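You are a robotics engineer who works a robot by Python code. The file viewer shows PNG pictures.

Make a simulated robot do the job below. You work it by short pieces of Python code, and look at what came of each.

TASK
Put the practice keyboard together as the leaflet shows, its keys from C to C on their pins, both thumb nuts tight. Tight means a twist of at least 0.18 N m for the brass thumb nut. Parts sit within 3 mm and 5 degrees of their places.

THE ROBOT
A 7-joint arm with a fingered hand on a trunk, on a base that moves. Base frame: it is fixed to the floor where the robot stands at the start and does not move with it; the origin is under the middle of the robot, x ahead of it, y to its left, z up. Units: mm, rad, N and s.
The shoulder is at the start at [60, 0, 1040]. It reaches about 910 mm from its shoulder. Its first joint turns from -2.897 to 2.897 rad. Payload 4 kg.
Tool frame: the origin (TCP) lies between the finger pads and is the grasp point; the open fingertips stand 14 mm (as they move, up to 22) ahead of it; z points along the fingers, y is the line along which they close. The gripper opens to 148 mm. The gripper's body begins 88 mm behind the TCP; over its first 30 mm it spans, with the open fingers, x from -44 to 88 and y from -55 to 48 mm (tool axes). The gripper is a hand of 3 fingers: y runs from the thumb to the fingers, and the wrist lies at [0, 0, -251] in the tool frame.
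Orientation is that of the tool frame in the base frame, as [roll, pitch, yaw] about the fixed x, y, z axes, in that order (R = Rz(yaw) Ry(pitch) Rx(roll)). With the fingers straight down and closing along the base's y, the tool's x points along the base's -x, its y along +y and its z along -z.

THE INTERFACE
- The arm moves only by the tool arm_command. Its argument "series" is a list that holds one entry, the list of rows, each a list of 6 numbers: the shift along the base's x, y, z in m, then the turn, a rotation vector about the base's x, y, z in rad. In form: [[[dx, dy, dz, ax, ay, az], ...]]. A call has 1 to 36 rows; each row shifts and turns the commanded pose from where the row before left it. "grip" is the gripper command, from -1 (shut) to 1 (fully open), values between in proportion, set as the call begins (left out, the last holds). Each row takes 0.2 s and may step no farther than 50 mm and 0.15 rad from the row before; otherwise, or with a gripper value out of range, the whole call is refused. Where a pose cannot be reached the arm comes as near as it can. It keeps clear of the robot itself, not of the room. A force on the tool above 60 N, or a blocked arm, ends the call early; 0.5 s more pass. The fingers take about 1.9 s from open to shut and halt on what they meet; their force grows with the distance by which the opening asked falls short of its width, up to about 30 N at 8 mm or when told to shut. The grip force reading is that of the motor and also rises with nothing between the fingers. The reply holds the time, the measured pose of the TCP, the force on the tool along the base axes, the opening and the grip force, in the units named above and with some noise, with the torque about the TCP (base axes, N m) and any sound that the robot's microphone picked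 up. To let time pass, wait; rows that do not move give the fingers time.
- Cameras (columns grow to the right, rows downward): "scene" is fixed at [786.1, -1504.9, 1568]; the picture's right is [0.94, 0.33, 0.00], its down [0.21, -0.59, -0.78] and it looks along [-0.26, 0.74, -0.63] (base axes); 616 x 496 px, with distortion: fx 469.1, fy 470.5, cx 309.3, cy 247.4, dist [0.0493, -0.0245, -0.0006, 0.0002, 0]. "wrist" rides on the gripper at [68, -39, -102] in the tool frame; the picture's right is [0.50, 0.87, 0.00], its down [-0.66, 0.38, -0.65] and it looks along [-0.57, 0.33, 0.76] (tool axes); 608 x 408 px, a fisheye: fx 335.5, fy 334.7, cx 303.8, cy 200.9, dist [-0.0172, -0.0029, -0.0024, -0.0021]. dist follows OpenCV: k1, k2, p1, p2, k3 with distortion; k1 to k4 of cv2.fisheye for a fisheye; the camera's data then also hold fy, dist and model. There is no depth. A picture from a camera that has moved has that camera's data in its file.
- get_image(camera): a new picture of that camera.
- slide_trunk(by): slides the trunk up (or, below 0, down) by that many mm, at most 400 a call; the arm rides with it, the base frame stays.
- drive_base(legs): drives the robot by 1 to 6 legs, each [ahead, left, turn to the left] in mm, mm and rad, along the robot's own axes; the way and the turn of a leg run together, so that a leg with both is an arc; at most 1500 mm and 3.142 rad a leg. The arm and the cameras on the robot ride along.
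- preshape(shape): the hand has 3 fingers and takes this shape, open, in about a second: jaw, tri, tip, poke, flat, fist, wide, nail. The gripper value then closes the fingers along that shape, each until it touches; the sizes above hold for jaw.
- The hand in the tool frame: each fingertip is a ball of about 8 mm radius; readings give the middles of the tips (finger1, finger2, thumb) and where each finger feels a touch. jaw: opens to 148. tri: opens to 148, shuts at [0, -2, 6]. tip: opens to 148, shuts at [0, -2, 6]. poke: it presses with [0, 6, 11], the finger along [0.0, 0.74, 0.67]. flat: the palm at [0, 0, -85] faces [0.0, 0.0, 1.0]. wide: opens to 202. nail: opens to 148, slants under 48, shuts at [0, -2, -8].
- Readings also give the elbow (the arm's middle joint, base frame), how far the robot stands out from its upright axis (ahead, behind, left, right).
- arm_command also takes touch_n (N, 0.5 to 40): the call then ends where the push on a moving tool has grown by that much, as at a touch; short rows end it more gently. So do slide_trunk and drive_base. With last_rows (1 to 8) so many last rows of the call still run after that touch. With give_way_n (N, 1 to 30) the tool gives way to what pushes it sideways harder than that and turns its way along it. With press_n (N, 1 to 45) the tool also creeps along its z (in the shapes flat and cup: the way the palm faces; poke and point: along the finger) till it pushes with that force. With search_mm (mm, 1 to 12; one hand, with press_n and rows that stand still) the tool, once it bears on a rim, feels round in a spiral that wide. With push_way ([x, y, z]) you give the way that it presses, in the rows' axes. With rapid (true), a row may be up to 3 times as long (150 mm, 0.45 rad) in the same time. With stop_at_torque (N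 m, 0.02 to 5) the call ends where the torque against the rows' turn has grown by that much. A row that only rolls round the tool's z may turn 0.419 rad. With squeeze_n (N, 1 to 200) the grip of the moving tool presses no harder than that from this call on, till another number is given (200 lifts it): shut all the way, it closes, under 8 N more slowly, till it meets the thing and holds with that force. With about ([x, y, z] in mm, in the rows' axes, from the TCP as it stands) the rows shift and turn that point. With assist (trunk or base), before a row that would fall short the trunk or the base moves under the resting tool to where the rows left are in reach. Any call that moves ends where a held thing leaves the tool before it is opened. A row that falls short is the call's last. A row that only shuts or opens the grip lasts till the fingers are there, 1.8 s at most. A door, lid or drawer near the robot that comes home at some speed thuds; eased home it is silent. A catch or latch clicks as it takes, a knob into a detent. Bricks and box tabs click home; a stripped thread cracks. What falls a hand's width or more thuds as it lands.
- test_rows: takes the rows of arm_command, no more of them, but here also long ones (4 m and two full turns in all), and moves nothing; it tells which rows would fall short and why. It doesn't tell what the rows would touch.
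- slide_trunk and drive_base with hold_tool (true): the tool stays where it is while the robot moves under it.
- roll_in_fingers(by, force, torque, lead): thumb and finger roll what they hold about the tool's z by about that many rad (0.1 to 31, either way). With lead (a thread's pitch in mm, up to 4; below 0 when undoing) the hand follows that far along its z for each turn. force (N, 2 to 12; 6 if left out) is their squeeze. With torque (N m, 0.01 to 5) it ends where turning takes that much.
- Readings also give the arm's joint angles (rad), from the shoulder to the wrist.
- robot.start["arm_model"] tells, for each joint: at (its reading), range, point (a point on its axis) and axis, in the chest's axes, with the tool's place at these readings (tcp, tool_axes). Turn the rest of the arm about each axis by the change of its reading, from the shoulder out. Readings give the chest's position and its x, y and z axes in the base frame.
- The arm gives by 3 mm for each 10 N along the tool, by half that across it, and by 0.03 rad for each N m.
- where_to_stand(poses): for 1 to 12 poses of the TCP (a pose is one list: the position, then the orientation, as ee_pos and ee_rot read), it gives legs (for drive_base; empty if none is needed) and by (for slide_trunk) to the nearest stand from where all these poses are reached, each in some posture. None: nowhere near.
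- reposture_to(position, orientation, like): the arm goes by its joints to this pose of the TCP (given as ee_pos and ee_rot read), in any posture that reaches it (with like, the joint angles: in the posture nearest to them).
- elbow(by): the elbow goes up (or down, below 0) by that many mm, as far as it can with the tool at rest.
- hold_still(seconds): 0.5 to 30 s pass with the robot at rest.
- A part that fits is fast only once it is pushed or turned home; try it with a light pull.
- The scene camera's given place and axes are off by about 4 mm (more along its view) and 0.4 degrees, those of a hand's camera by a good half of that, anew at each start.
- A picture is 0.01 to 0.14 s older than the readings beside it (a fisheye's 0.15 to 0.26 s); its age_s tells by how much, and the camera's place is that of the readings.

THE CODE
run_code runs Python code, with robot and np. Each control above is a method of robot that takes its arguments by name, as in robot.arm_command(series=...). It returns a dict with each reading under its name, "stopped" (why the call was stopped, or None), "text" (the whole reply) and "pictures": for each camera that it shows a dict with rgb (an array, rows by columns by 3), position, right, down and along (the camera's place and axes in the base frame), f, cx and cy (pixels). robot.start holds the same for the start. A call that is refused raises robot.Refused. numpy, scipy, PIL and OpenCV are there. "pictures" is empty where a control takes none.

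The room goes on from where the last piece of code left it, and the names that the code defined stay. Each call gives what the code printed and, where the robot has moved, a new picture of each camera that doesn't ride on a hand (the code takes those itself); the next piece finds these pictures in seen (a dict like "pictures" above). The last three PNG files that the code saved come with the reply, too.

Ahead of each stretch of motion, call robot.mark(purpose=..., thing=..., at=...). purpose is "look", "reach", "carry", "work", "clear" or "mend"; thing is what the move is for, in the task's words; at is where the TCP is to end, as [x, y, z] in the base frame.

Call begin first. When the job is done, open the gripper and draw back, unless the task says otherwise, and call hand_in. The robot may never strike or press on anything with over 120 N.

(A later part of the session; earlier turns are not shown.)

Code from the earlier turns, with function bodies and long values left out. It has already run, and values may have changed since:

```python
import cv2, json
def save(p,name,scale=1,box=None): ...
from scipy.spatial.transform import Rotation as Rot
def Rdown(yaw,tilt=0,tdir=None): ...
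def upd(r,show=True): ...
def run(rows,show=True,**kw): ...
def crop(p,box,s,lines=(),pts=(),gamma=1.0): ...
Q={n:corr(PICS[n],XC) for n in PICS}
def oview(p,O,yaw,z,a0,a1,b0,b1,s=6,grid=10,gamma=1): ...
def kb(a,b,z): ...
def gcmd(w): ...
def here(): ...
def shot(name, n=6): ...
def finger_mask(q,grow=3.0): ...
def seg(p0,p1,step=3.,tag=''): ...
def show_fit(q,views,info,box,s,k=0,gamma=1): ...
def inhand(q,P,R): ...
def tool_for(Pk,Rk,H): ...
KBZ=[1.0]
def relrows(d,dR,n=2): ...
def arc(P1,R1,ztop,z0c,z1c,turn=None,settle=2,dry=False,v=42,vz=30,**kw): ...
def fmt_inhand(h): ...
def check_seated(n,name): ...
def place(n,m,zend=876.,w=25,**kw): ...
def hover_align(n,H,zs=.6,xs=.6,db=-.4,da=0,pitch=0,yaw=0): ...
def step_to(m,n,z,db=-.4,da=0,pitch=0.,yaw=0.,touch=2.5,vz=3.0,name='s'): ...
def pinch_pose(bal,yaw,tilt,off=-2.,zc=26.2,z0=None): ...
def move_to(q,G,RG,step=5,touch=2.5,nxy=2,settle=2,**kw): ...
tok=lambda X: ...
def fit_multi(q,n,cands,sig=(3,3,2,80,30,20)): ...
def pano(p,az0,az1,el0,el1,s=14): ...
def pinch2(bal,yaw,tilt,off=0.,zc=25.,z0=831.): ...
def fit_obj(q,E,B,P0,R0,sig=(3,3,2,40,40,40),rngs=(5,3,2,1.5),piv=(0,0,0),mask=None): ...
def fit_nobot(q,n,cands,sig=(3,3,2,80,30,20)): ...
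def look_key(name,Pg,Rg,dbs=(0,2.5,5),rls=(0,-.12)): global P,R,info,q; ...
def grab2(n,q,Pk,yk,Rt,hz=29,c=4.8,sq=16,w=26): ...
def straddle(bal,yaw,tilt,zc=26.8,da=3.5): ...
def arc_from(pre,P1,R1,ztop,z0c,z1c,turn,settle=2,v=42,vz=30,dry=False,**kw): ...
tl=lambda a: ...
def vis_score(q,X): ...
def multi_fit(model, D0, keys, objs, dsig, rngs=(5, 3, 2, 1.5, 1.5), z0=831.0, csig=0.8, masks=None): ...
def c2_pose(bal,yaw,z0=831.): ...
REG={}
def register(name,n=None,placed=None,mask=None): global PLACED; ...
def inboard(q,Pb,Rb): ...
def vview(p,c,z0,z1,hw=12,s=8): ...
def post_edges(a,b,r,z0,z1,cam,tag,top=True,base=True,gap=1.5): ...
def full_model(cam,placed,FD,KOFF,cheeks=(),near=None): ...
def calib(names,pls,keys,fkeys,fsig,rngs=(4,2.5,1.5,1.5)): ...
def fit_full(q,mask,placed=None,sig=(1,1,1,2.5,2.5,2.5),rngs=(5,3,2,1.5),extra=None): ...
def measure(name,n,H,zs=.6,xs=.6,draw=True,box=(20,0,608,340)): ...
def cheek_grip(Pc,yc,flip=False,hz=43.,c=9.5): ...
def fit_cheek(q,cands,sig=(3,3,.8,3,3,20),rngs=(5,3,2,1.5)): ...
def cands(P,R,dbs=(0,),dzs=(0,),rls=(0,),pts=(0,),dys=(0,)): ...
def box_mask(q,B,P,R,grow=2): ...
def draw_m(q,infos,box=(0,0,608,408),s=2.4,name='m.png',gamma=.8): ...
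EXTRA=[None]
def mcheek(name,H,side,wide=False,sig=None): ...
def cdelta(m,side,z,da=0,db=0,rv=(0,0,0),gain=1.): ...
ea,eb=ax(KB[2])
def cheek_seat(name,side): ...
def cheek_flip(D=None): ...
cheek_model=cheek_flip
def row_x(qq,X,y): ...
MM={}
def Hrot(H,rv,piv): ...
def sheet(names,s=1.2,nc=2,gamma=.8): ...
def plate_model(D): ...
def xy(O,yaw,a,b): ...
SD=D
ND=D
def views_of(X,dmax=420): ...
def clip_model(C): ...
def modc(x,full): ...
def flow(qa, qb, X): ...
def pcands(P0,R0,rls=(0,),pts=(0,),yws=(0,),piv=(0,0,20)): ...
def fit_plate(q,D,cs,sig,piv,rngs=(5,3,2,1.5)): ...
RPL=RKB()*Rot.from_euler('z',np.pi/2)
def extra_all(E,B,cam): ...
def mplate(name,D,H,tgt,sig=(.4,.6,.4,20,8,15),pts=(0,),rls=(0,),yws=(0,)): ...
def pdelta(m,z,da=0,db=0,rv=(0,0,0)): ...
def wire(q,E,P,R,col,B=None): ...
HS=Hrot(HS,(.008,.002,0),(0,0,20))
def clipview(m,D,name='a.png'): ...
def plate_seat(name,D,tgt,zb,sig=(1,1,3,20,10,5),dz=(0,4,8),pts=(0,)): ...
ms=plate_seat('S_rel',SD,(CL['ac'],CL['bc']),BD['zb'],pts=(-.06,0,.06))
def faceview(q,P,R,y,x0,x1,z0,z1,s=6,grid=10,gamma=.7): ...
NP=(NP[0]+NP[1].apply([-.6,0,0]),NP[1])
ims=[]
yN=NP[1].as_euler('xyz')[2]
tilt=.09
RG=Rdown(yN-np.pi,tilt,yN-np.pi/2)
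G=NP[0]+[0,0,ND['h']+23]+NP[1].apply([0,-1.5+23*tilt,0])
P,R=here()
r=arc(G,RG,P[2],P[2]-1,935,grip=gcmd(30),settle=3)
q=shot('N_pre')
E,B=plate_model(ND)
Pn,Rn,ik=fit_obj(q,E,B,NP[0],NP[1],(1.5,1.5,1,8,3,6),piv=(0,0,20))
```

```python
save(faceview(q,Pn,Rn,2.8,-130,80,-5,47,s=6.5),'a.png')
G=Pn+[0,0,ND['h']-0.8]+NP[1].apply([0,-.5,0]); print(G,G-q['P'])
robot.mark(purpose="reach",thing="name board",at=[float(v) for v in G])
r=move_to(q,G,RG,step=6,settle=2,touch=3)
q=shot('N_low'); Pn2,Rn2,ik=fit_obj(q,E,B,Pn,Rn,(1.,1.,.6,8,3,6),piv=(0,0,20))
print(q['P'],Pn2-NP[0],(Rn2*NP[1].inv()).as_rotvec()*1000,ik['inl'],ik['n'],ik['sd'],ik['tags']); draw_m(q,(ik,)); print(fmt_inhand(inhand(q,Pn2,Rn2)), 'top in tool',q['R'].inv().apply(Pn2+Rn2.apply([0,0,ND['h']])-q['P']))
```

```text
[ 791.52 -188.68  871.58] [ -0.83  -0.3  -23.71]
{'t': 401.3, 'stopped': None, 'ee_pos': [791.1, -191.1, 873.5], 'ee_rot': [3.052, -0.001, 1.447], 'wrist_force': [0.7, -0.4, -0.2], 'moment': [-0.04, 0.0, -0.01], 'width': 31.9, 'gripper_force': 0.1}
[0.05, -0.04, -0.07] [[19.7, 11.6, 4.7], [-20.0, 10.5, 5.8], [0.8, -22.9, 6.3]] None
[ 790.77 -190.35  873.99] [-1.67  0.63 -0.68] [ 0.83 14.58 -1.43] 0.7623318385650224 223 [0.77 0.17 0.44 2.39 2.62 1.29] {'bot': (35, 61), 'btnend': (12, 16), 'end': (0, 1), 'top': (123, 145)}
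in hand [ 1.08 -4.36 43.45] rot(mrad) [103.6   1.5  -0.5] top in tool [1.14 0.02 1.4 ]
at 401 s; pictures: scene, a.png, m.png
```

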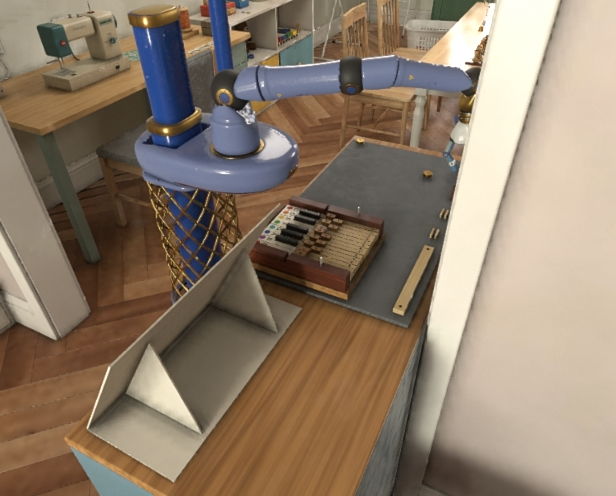

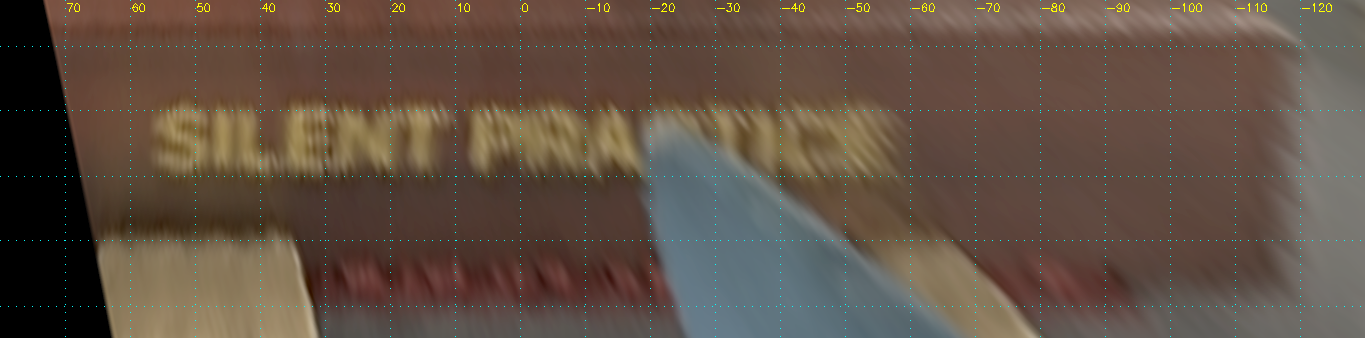

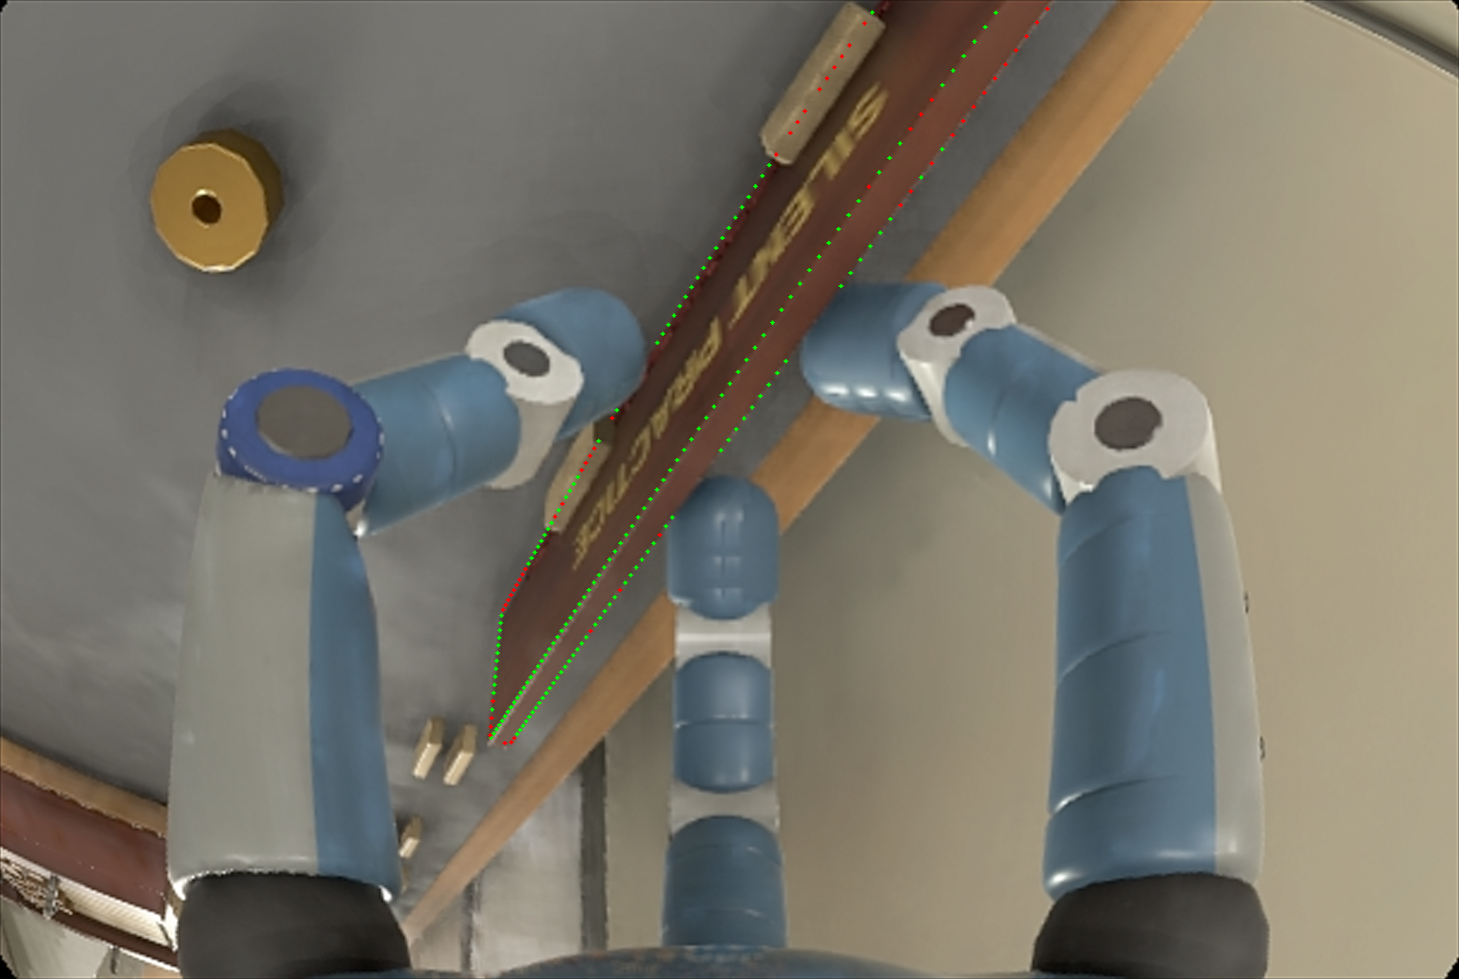

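```python
r=run([[0,0.0005,-.002,0,0,0]]+[[0]*6]*5,grip=-1,squeeze_n=20); print(r['fingertips'],r['touch'],r.get('mean force'))
q=shot('N_grip'); P,R,ik=fit_plate(q,ND,pcands(Pn2,Rn2,(0,-.035,-.07),piv=(0,0,5)),(1.,1.5,.6,60,3,15),(0,0,20))
print(q['P'],P-NP[0],(R*NP[1].inv()).as_rotvec()*1000,ik['inl'],ik['n'],ik['sd'],ik['tags']); draw_m(q,(ik,)); HN=inhand(q,P,R); print(fmt_inhand(HN),'top in tool',q['R'].inv().apply(P+R.apply([0,0,ND['h']])-q['P']))
```

```text
{'t': 403.5, 'stopped': None, 'ee_pos': [792.2, -190.2, 871.8], 'ee_rot': [3.052, -0.001, 1.447], 'wrist_force': [1.7, 0.5, 0.3], 'moment': [0.02, 0.01, -0.01], 'width': 6.4, 'gripper_force': 20.4}
[[6.1, 4.6, 3.7], [-4.1, 5.1, 4.8], [-0.1, -10.9, 4.6]] [None, [-1.6, 1.9, 5.0], [0.0, -6.2, 5.3]] [0.19, -0.34, 0.19]
[ 792.07 -189.39  872.41] [ 0.62 -0.34 -0.3 ] [-11.54 -72.59   0.31] 0.6871794871794872 195 [0.83 0.15 0.48 2.47 2.76 1.08] {'bot': (28, 50), 'btnend': (7, 15), 'end': (1, 1), 'top': (98, 129)}
in hand [-0.73 -2.97 41.61] rot(mrad) [15.7  3.5  0.7] top in tool [-0.58 -2.31 -0.66]
at 404 s; pictures: scene, m.png
```

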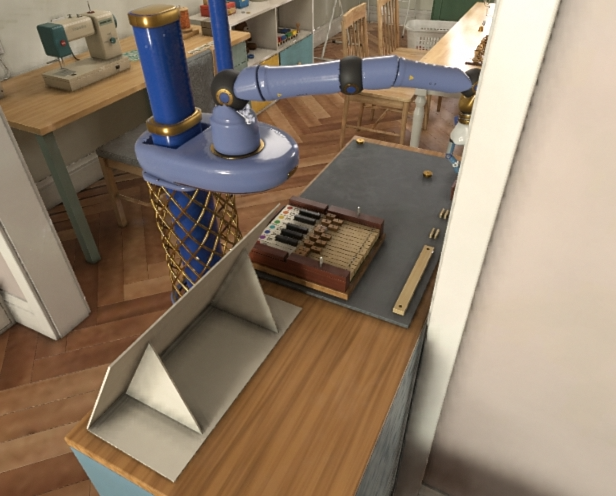

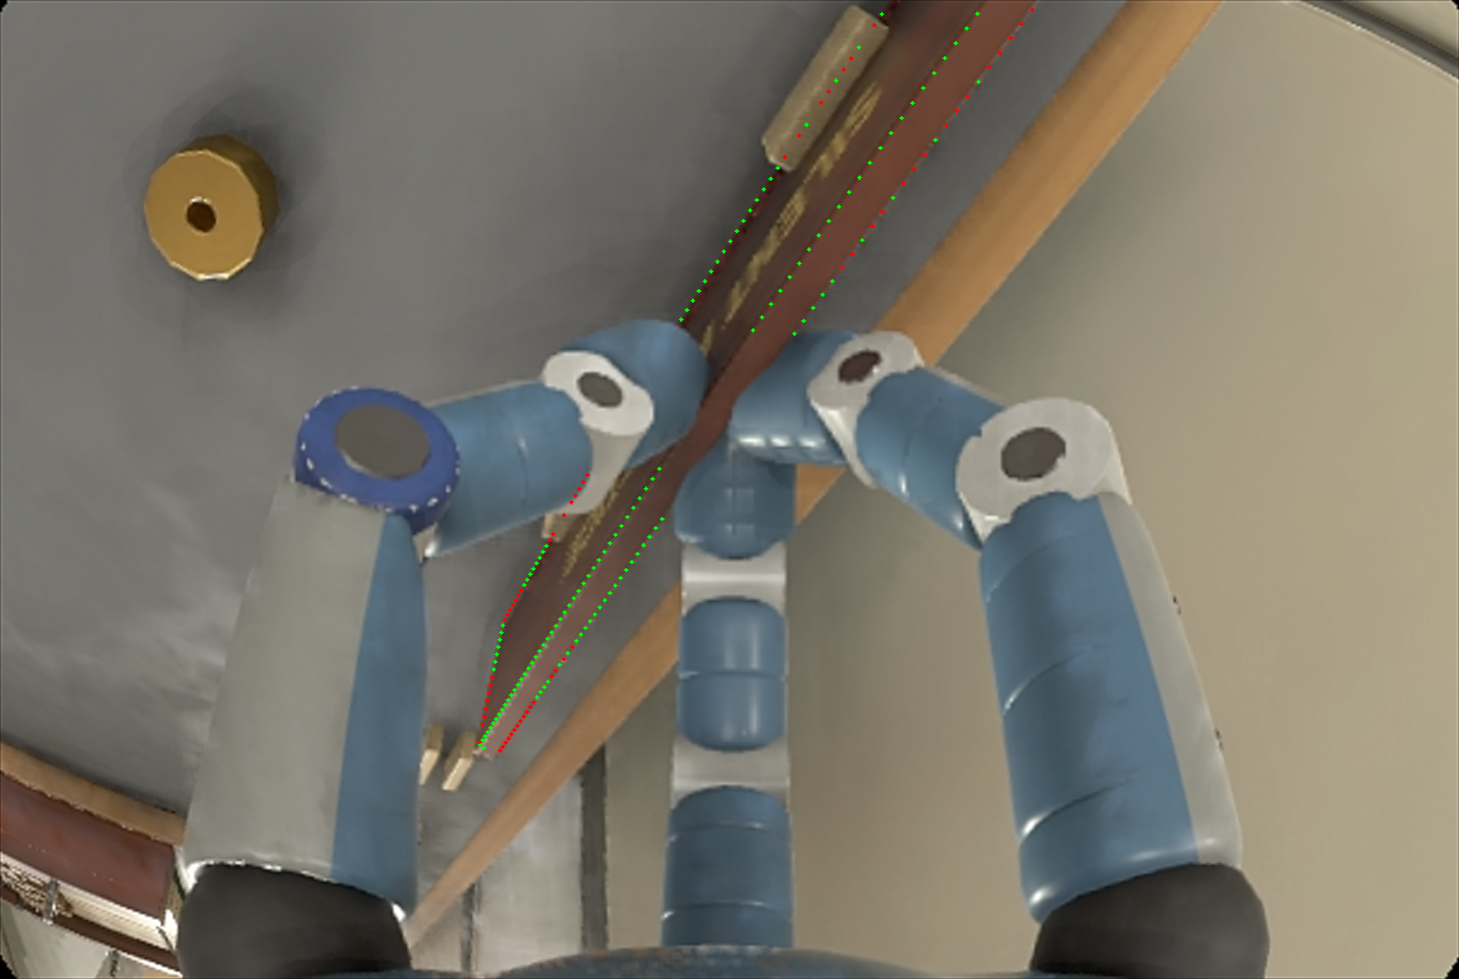

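```python
TN=(-19.55,-86.7)
Pt,Rt=tool_for(kb(TN[0],TN[1],902+KBZ[0]),RPL,HN); print(Pt,Rt.as_euler('xyz'))
robot.mark(purpose="carry",thing="name board",at=[float(v) for v in Pt-[0,0,21]])
u=R.apply([0,0,1.]); pre=[(u*2,Rot.identity(),1),(u*10,Rot.identity(),2)]
r=arc_from(pre,Pt,Rt,982,895,975,None,settle=5,v=38)
m=mplate('N_hov',ND,HN,TN,sig=(.8,1,.8,40,20,30),pts=(-.02,0,.02),rls=(-.04,0,.04),yws=(-.02,0,.02))
```

```text
[ 472.96 -649.16  944.95] [ 3.13 -0.    1.45]
{'t': 409.4, 'stopped': None, 'ee_pos': [471.8, -648.2, 944.8], 'ee_rot': [3.124, -0.006, 1.444], 'wrist_force': [-0.1, 0.0, -1.2], 'moment': [0.02, -0.02, -0.03], 'width': 6.4, 'gripper_force': 20.1}
rows 24 err [-1.01  0.03 -0.43] [ 1.1 -2.  -4.3] j [1.148, 0.52, 0.695, 1.874, -0.408, 0.881, -0.248] tips [[6.1, 4.6, 3.7], [-4.1, 5.1, 4.8], [-0.1, -10.9, 4.6]] [None, None, [-0.2, -6.2, 4.9]]
in hand [-1.33 -0.56 41.61] rot(mrad) [-35.3  17.7  14.3] inl 0.73/197 sd [0.76 0.18 0.58 2.29 5.43 1.56] board 0.65/427 [ 0.87  0.59  0.76 -2.28  0.   -1.96] [0.18 0.23 0.13 1.36 0.82 0.49]
 left end [ -0.46  -0.94 899.37] right end [  2.03  -0.91 901.99] rot(a,b,z) [-10.8  -52.55  10.81]
at 409 s; pictures: scene, m.png
```

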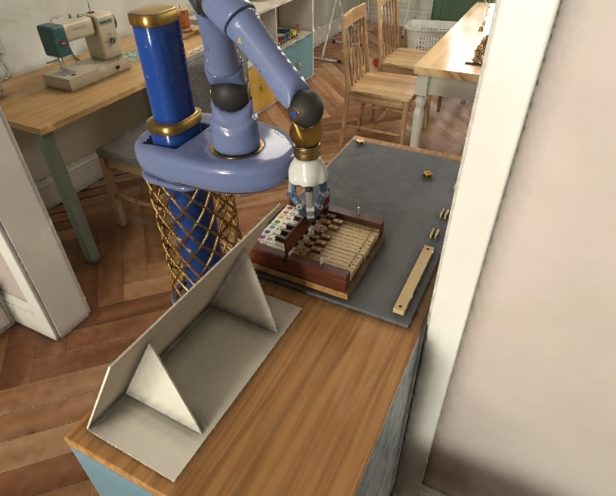

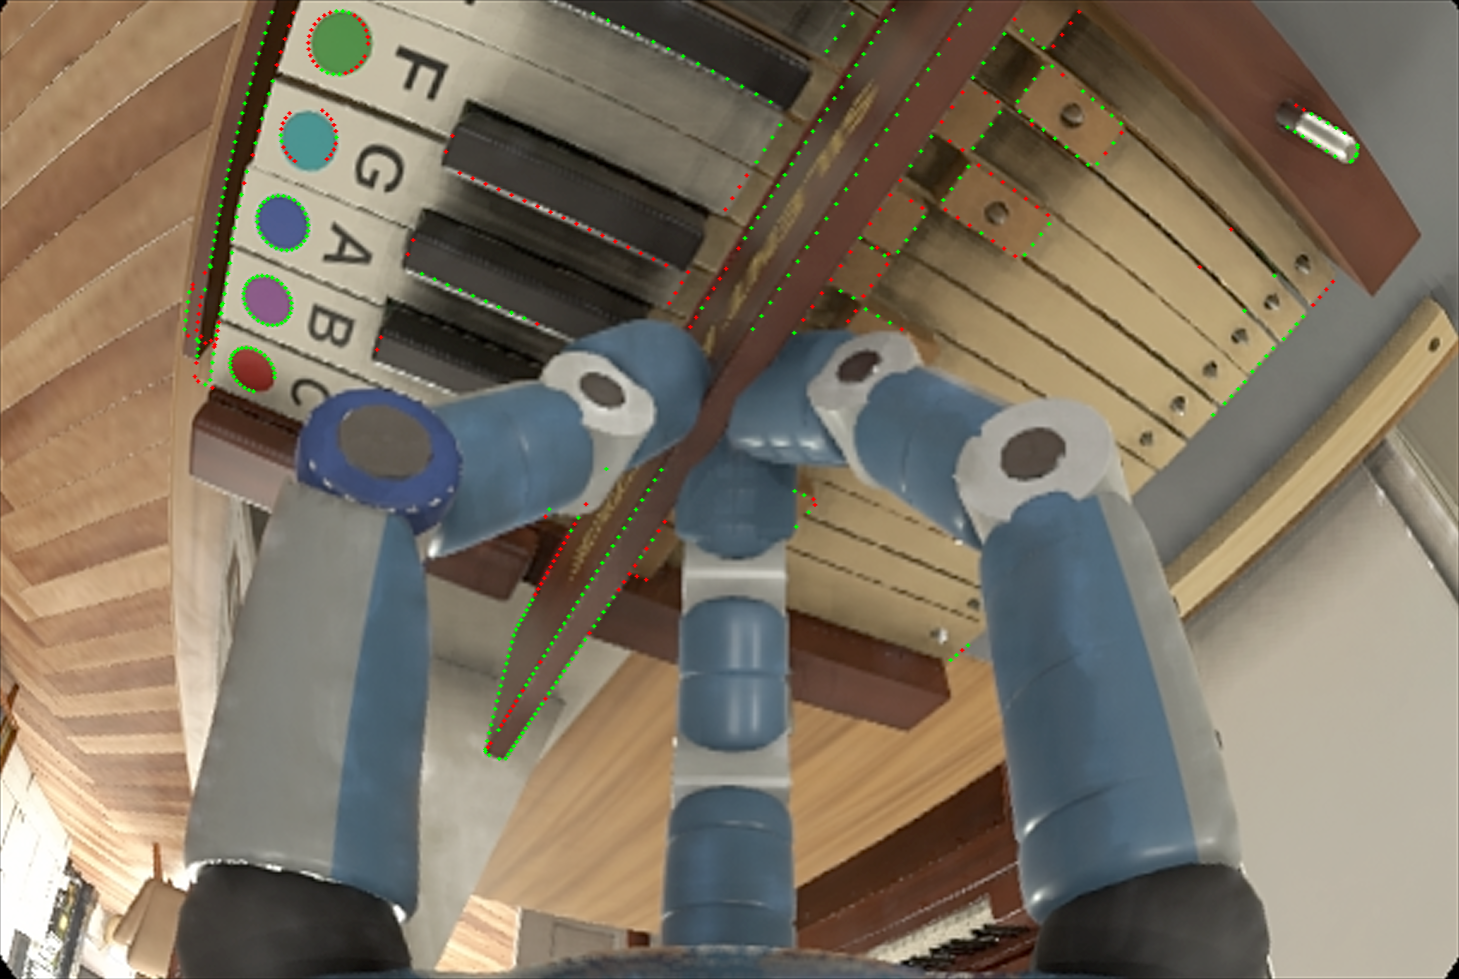

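```python
_pm=plate_model
def plate_model(D):
    E,B=_pm(D)
    if 'f' not in D: return E,B
    l,t=D['L']/2,D['t']/2; E=[e for e in E if not(e[3]=='bot' and e[1][1]>0)]
    E+=[seg((-l,t,0),(-96,t,0),tag='h1'),seg((96,t,0),(l,t,0),tag='h1')]
    for x0,x1 in ([(-91,-70),(-32,32),(70,91)] if D.get('hold') else [(-91,91)]): E.append(seg((x0,t+D['f'],0),(x1,t+D['f'],0),tag='bot'))
    return E,B
D,ps,off,info=multi_fit(plate_model,dict(L=236.4,t=5.6,h=42.3,f=.6,hold=1),['t','h','f'],[(NP[0][:2],yN,['As_pre','As_low','As_sl1','As_sl2','C2_pre','N_pre','N_low'])],[1,1.5,1],csig=1.)
print(D,ps[0][0],ps[0][1].as_euler('xyz'),{k:v.round(1) for k,v in off.items()},info['inl'],info['n'],info['sd'][:6])
ims=[show_fit(Q[n],info['views'],info,(190,0,450,330),2.7,k=i,gamma=.7) for i,(k,n) in enumerate(info['names']) if n in('N_pre','N_low')]
save(np.hstack(ims),'a.png')
ND2=dict(D); ND2['hold']=0
for n,H_ in (('N_grip',HN),):
    q=Q[n]; P,R,ik=fit_plate(q,dict(D),pcands(q['P']+q['R'].apply(H_[0]),q['R']*H_[1],(0,-.02),(0,.01),piv=(0,0,35)),(1.5,1.5,1.5,60,3,15),(0,0,20)); print(n,fmt_inhand(inhand(q,P,R)),ik['inl'],(R*NP[1].inv()).as_rotvec()*1000); HN=inhand(q,P,R)
H=(np.array([HN[0][0],m['H'][0][1],HN[0][2]]),m['H'][1])
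m=mplate('N_hov',ND2,H,TN,sig=(.6,1,.6,40,20,30),pts=(-.01,0,.01),rls=(-.02,0))
```

```text
{'L': 236.4, 't': np.float64(5.49486169421787), 'h': np.float64(41.72067553186973), 'f': np.float64(0.8096973249501196), 'hold': 1} [ 792.06 -189.91  831.  ] [0.   0.   1.45] {'As_low': array([ 0.5,  0.5, -0.1]), 'As_pre': array([ 0.1,  0.7, -0.2]), 'As_sl1': array([-0.4, -0.7,  1.7]), 'As_sl2': array([0.7, 0. , 0.7]), 'C2_pre': array([ 0.8,  0.2, -0.2]), 'N_low': array([-1.3, -0.9,  0. ]), 'N_pre': array([-0.5,  0.2, -1. ])} 0.864326375711575 1054 [0.04 0.18 0.07 0.39 0.51 0.3 ]
N_grip in hand [-2.53 -2.57 39.99] rot(mrad) [-2.2  5.3 -0. ] 0.7808988764044944 [-15.48 -90.15  -0.54]
in hand [-2.04 -1.19 40.16] rot(mrad) [-27.4   4.3  19.1] inl 0.83/195 sd [0.58 0.14 0.49 2.05 4.84 1.31] board 0.65/427 [ 0.87  0.59  0.76 -2.28  0.   -1.96] [0.18 0.23 0.13 1.36 0.82 0.49]
 left end [ -1.75  -1.65 902.37] right end [  2.    -1.62 901.85] rot(a,b,z) [  2.56 -44.73  15.84]
at 409 s; pictures: a.png, m.png
```

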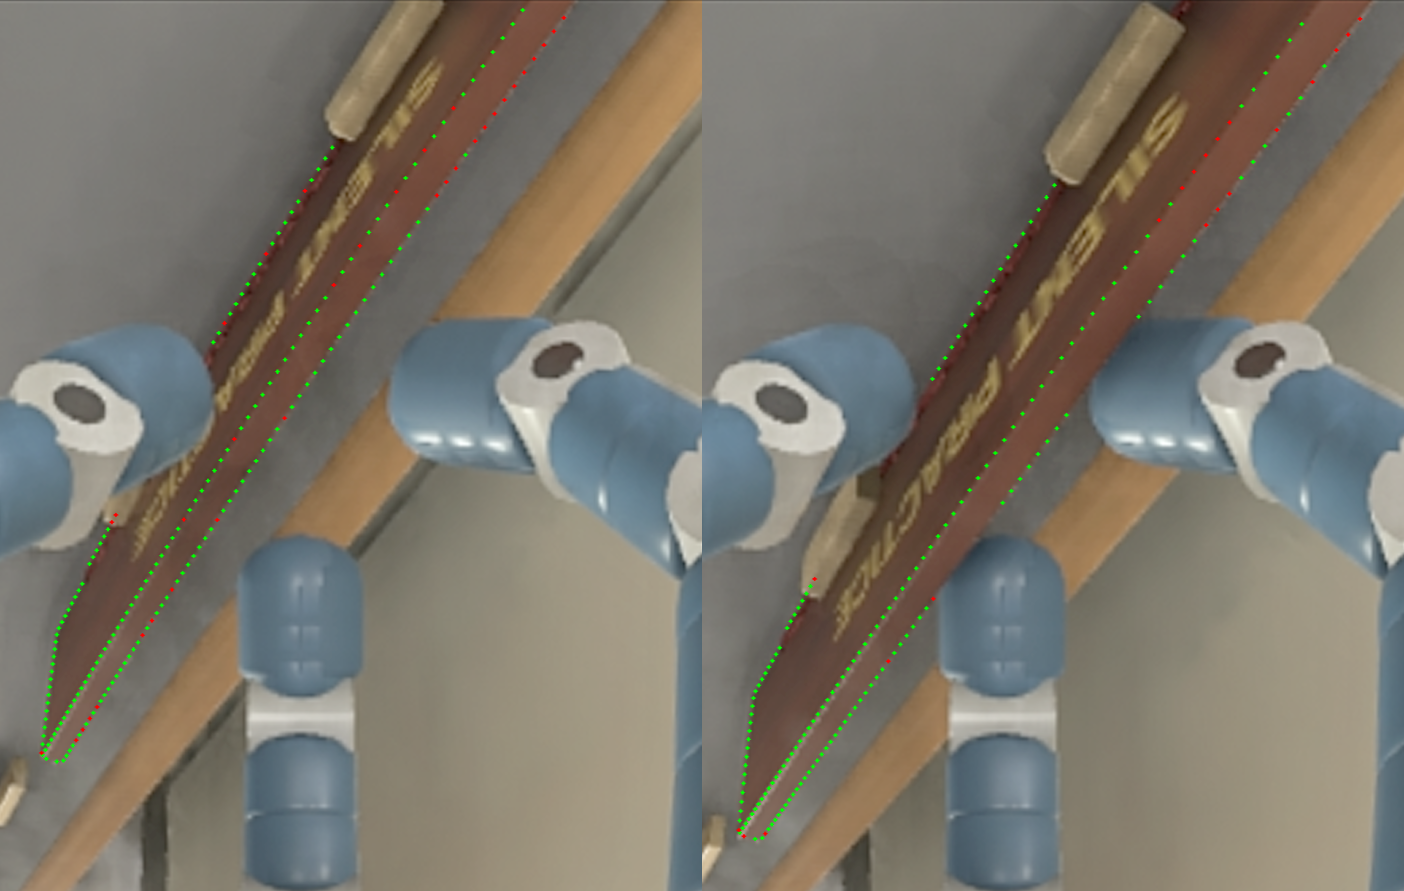

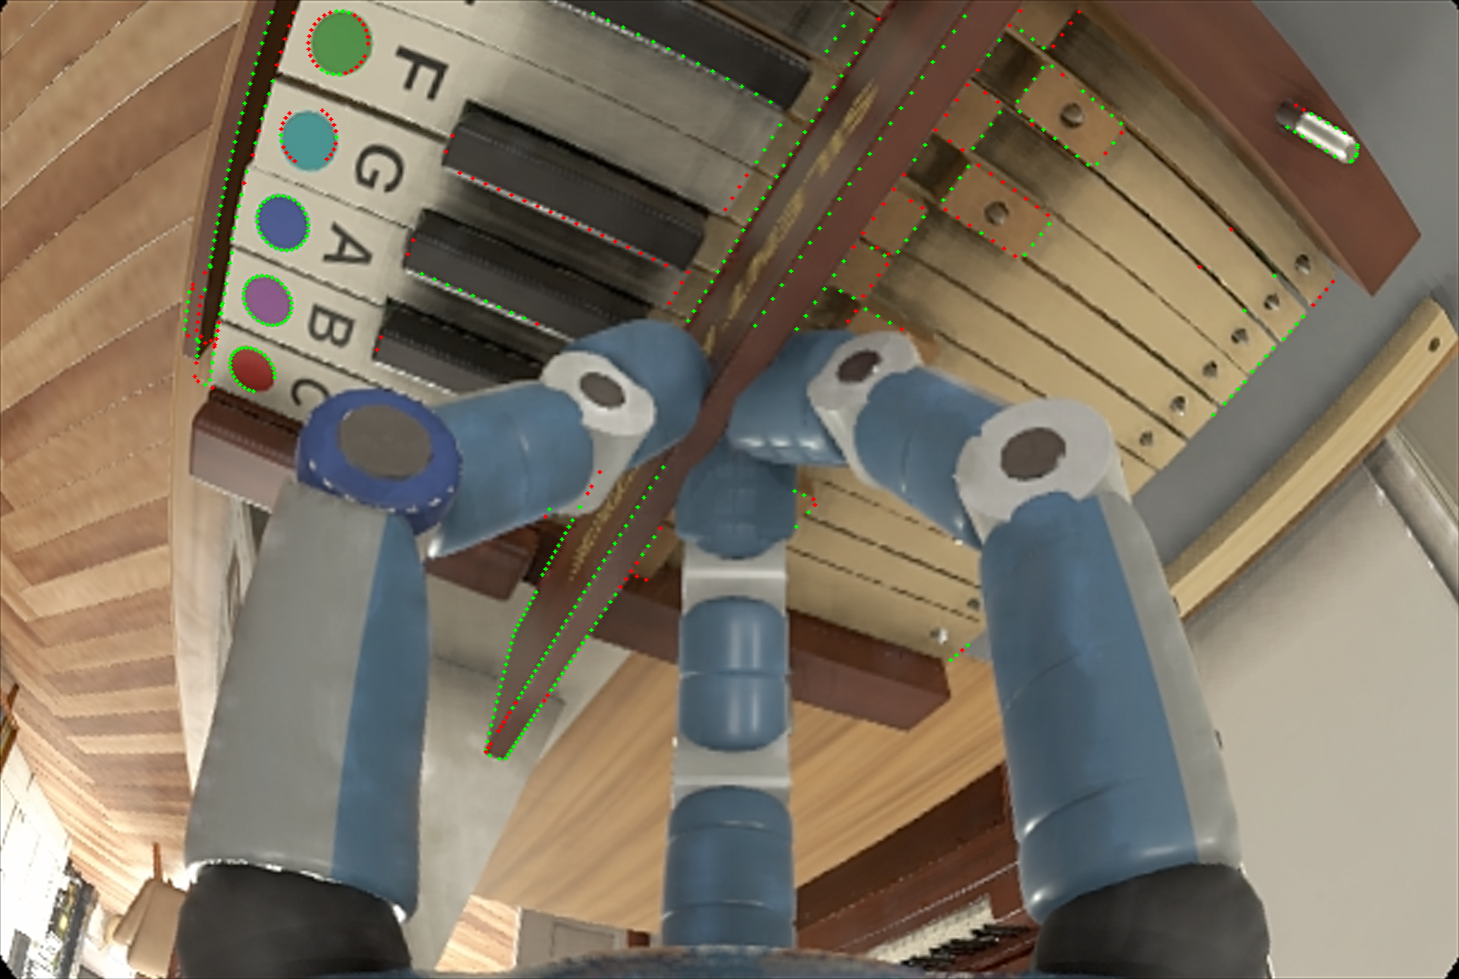

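```python
d,dR=pdelta(m,896.2,da=0.15,db=-.2,rv=(0,0,-.0015)); print(d,dR.as_rotvec())
r=run(relrows(d,dR,3)+[[0]*6]*5,touch_n=3); print(r.get('mean force'),r['fingertips'])
m=mplate('N_s1',ND2,m['H'],TN,sig=(.2,.5,.2,10,4,8))
def slotview(m,D,name='a.png',box=(195,205,270,290)):
    q=m['q']; E,B=plate_model(D); Pb0=m['Pb']-m['Rb'].apply([0,0,860]); Es=[]
    for a in (-16.1,-23.4):
        Es+=[seg((a,-183.2,893.3),(a,-208.2,893.3)),seg((a,-183.2,893.3),(a,-183.2,881.3))]
    Lw=wire(q,E,m['P'],m['R'],(0,255,0),B)+wire(q,Es,Pb0,m['Rb'],(0,255,255))
    a=crop(q,box,9,gamma=.6); b=crop(q,box,9,lines=Lw,gamma=.6); save(np.hstack([a,b]),name)
slotview(m,ND2)
```

```text
[ 2.02  1.26 -5.98] [ 0.    0.04 -0.02]
{'t': 411.2, 'stopped': None, 'ee_pos': [472.9, -648.6, 939.1], 'ee_rot': [-3.119, 0.004, 1.432], 'wrist_force': [0.8, 1.0, -0.4], 'moment': [-0.02, -0.04, 0.03], 'width': 6.4, 'gripper_force': 19.7}
[-0.03, -0.26, -0.47] [[6.1, 4.6, 3.7], [-4.1, 5.1, 4.8], [-0.1, -10.9, 4.6]]
in hand [-2.01 -1.17 40.16] rot(mrad) [-28.1   3.7  19.6] inl 0.84/194 sd [0.2  0.06 0.18 1.73 2.32 0.75] board 0.56/426 [ 0.62  0.1   1.56 -2.88  1.21 -0.56] [0.2  0.24 0.15 1.49 0.94 0.51]
 left end [ -0.28  -0.59 895.85] right end [  0.19  -0.59 897.12] rot(a,b,z) [-5.36 -7.01  1.98]
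at 411 s; pictures: scene, m.png, a.png
```

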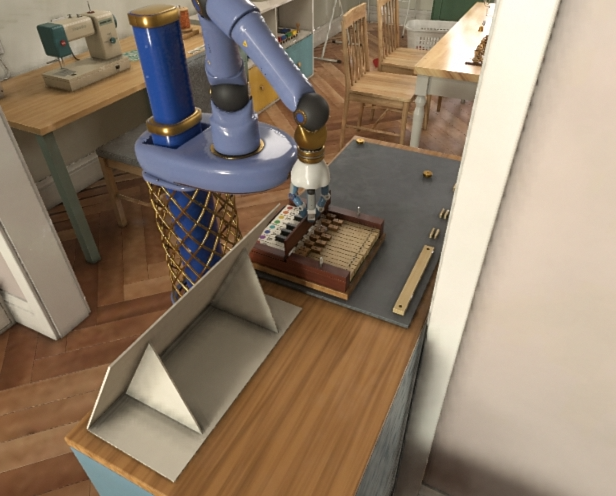

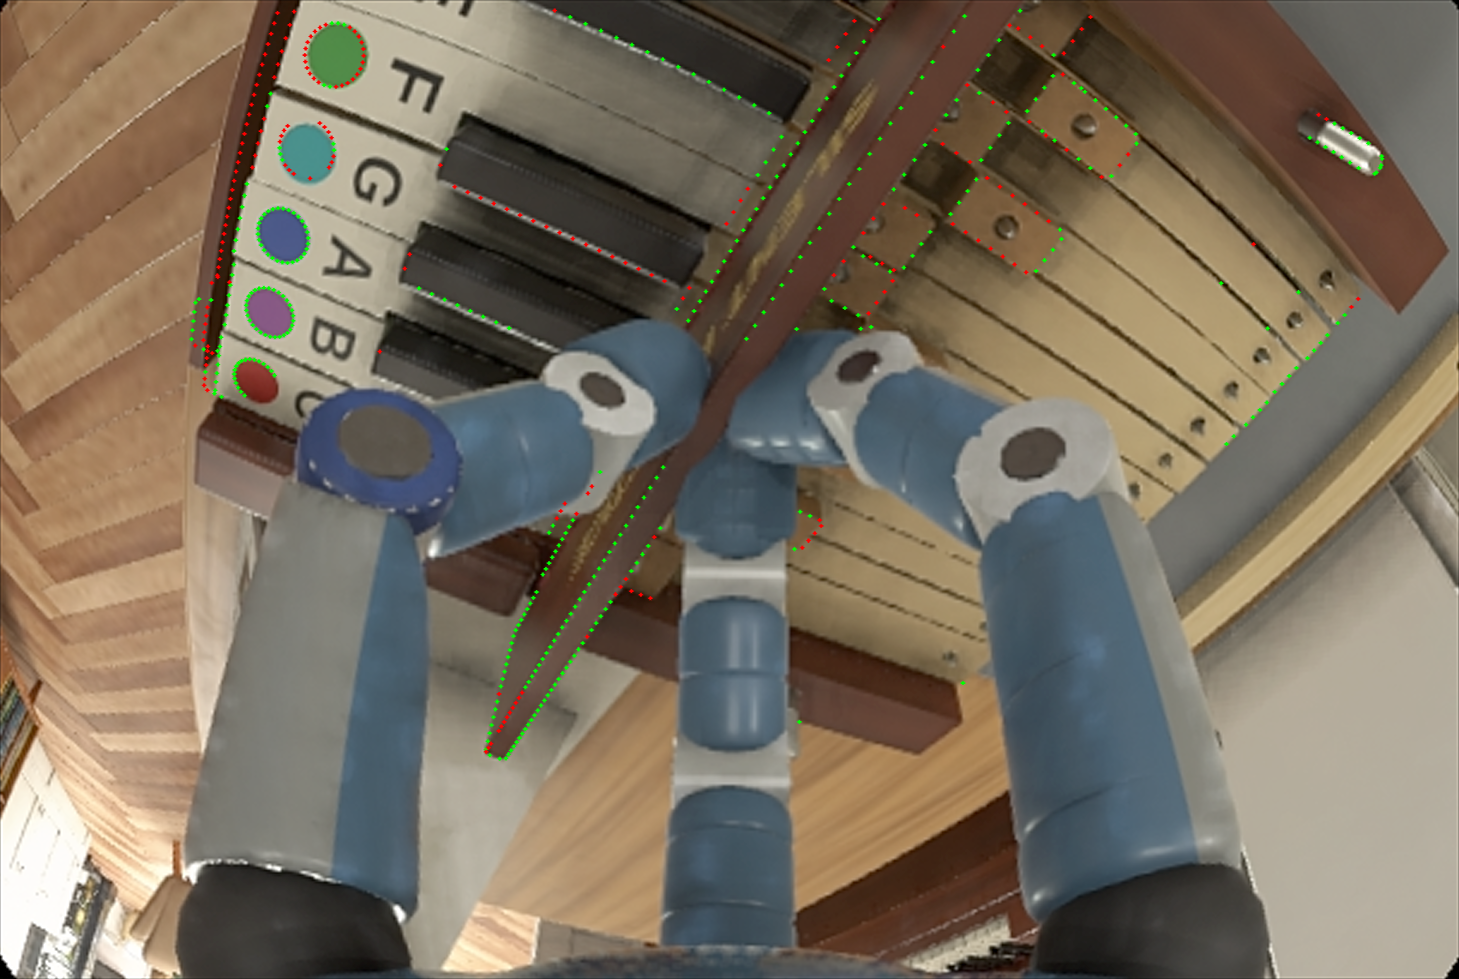

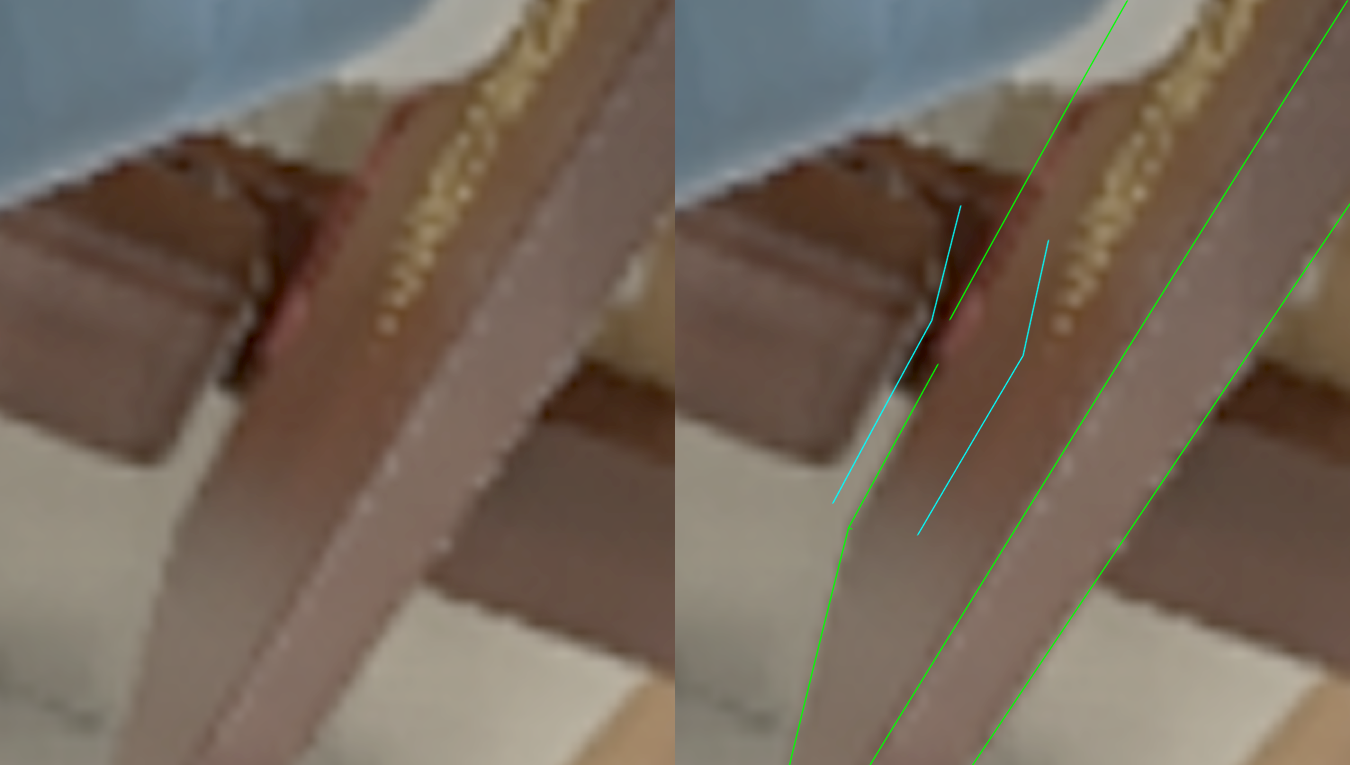

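```python
d,dR=pdelta(m,895.3,da=0.05,db=-.3,rv=(0,0,-.0012)); print(d,dR.as_rotvec())
r=run(relrows(d,dR,1)+[[0]*6]+relrows([0,0,-6],Rot.identity(),3)+[[0]*6]*4,touch_n=3); print(r.get('mean force'),r['fingertips'])
m=mplate('N_s2',ND2,m['H'],TN,sig=(.2,.5,.2,20,20,8),pts=(-.03,-.015,0,.015,.03)); slotview(m,ND2)
```

```text
[ 0.39  0.02 -1.19] [ 0.01  0.01 -0.  ]
{'t': 413.2, 'stopped': None, 'ee_pos': [475.4, -647.0, 931.2], 'ee_rot': [-3.111, -0.001, 1.432], 'wrist_force': [0.0, 0.4, -0.2], 'moment': [0.0, 0.03, 0.02], 'width': 6.4, 'gripper_force': 19.9}
[0.08, -0.12, -0.29] [[6.1, 4.6, 3.7], [-4.1, 5.1, 4.8], [-0.1, -10.9, 4.6]]
in hand [-1.07 -1.32 40.15] rot(mrad) [-25.4 -21.9  20. ] inl 0.79/197 sd [0.2  0.06 0.19 1.78 2.79 0.87] board 0.62/397 [ 0.88  0.91  0.62 -1.13 -1.16 -0.69] [0.18 0.21 0.14 1.39 0.86 0.49]
 left end [  0.05   1.54 892.23] right end [  0.42   1.61 886.62] rot(a,b,z) [23.72  7.45  1.68]
at 413 s; pictures: scene, m.png, a.png
```

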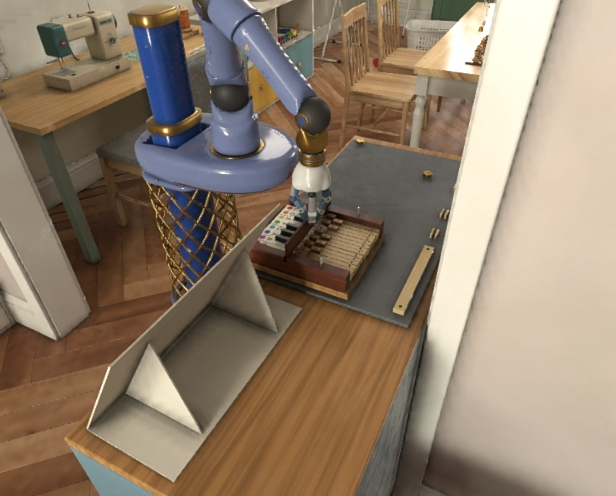

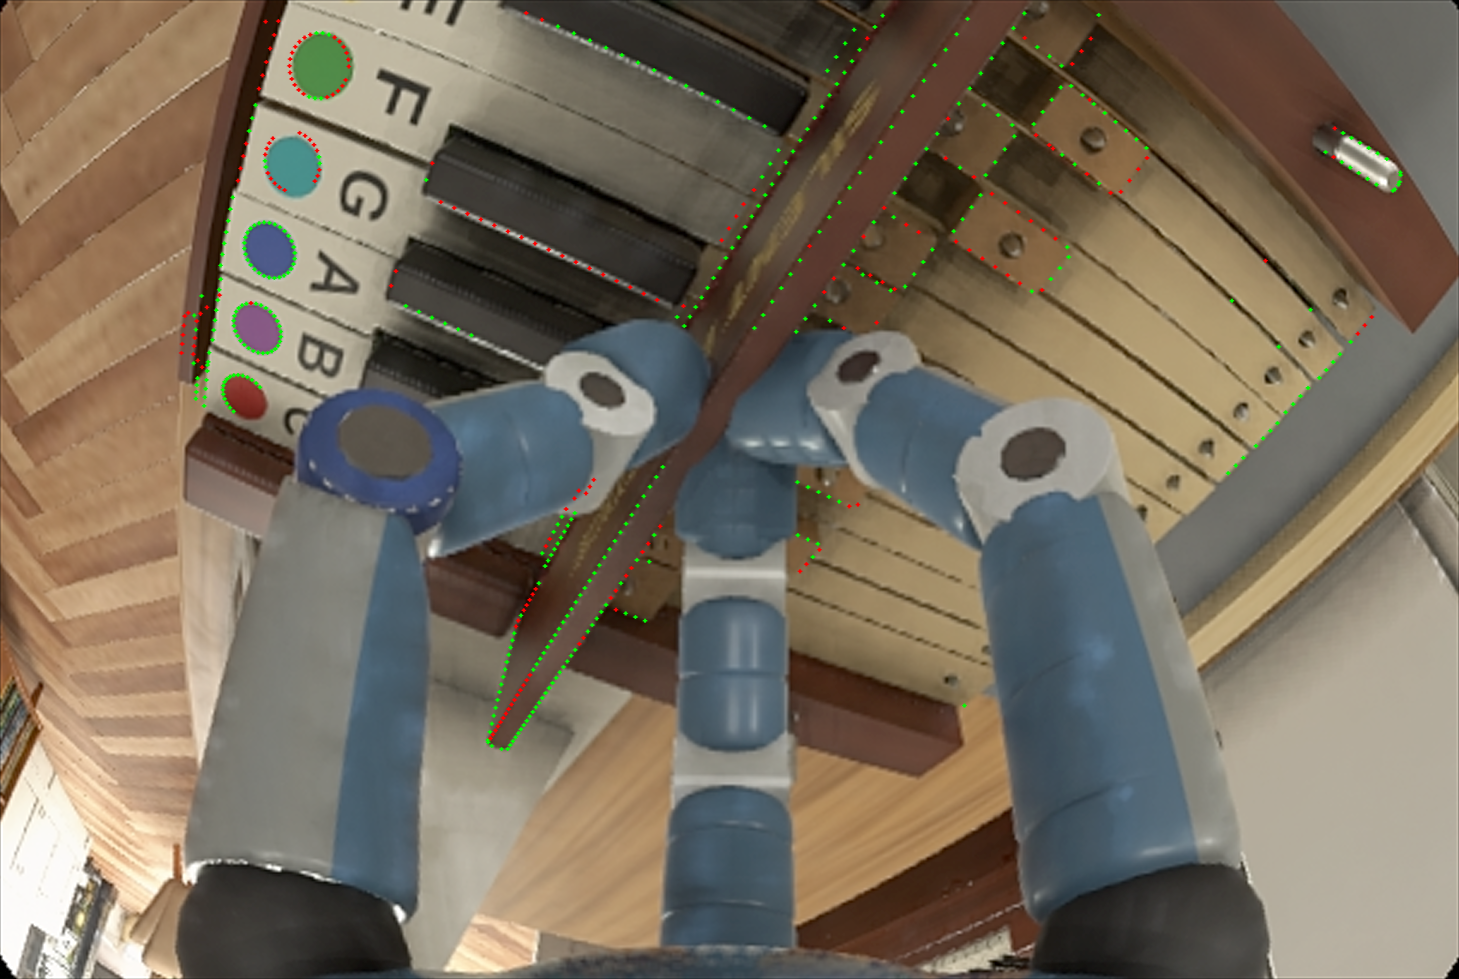

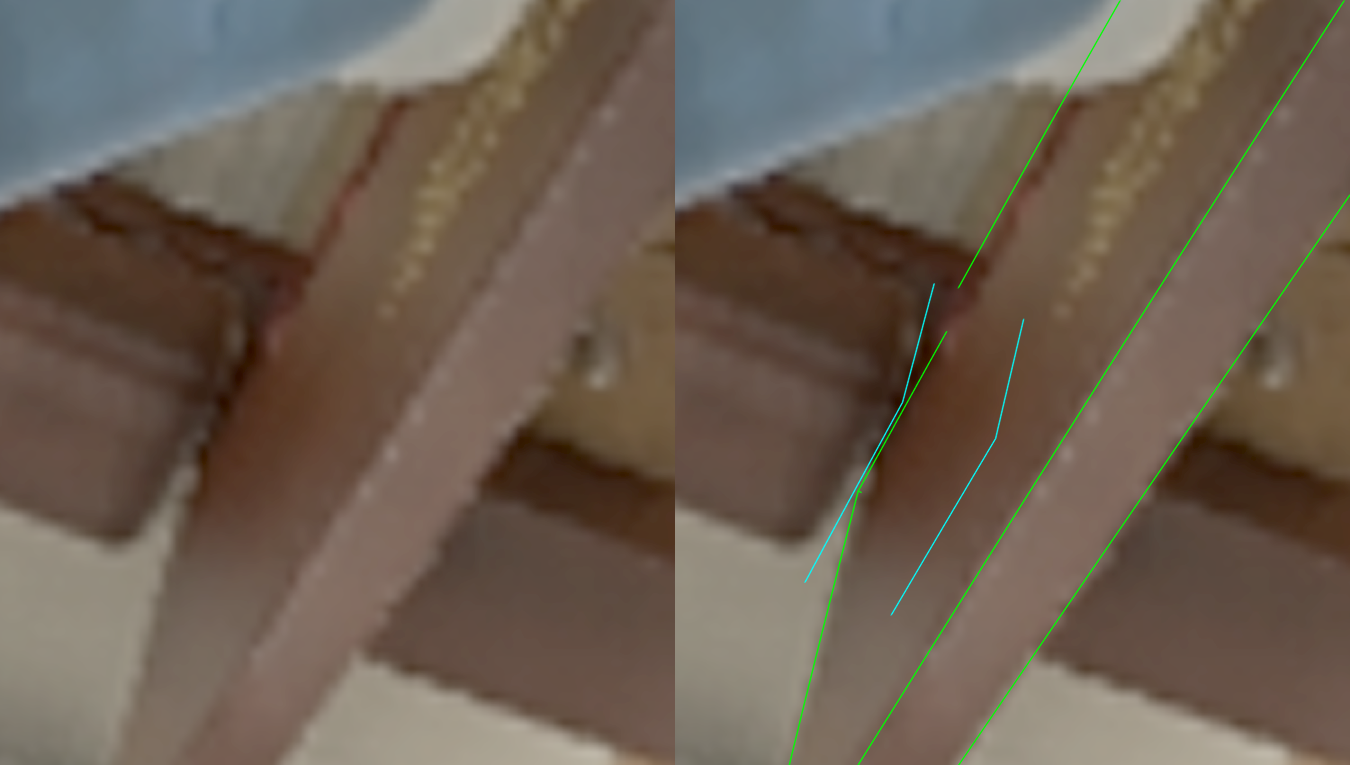

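```python
d=0.4*np.r_[ea[:2],0]-1.1*np.r_[eb[:2],0]; dR=Rot.from_rotvec([0,0,-.004])
robot.mark(purpose="mend",thing="name board",at=[float(v) for v in m['q']['P']+d])
r=run(relrows(d,dR,2)+[[0]*6]*5,touch_n=4); print(r.get('mean force'),r['fingertips'])
m=mplate('N_s3',ND2,m['H'],TN,sig=(.3,.5,.2,20,20,8),pts=(-.015,0,.015,.03)); slotview(m,ND2)
```

```text
{'t': 414.8, 'stopped': None, 'ee_pos': [473.5, -647.9, 931.9], 'ee_rot': [-3.107, -0.003, 1.422], 'wrist_force': [0.1, 0.1, -0.2], 'moment': [0.0, 0.01, -0.03], 'width': 6.4, 'gripper_force': 20.2}
[-0.14, -0.01, 0.06] [[6.1, 4.6, 3.7], [-4.1, 5.1, 4.8], [-0.1, -10.9, 4.6]]
in hand [-1.36 -1.31 40.11] rot(mrad) [-25.7 -15.4  22.6] inl 0.73/196 sd [0.3  0.07 0.19 1.82 3.16 0.97] board 0.64/397 [-0.11  0.49  0.63 -0.92  0.24 -0.79] [0.18 0.22 0.14 1.48 0.87 0.48]
 left end [  0.31  -0.07 892.37] right end [ -0.64  -0.03 887.99] rot(a,b,z) [18.55  7.86 -3.94]
at 415 s; pictures: scene, m.png, a.png
```

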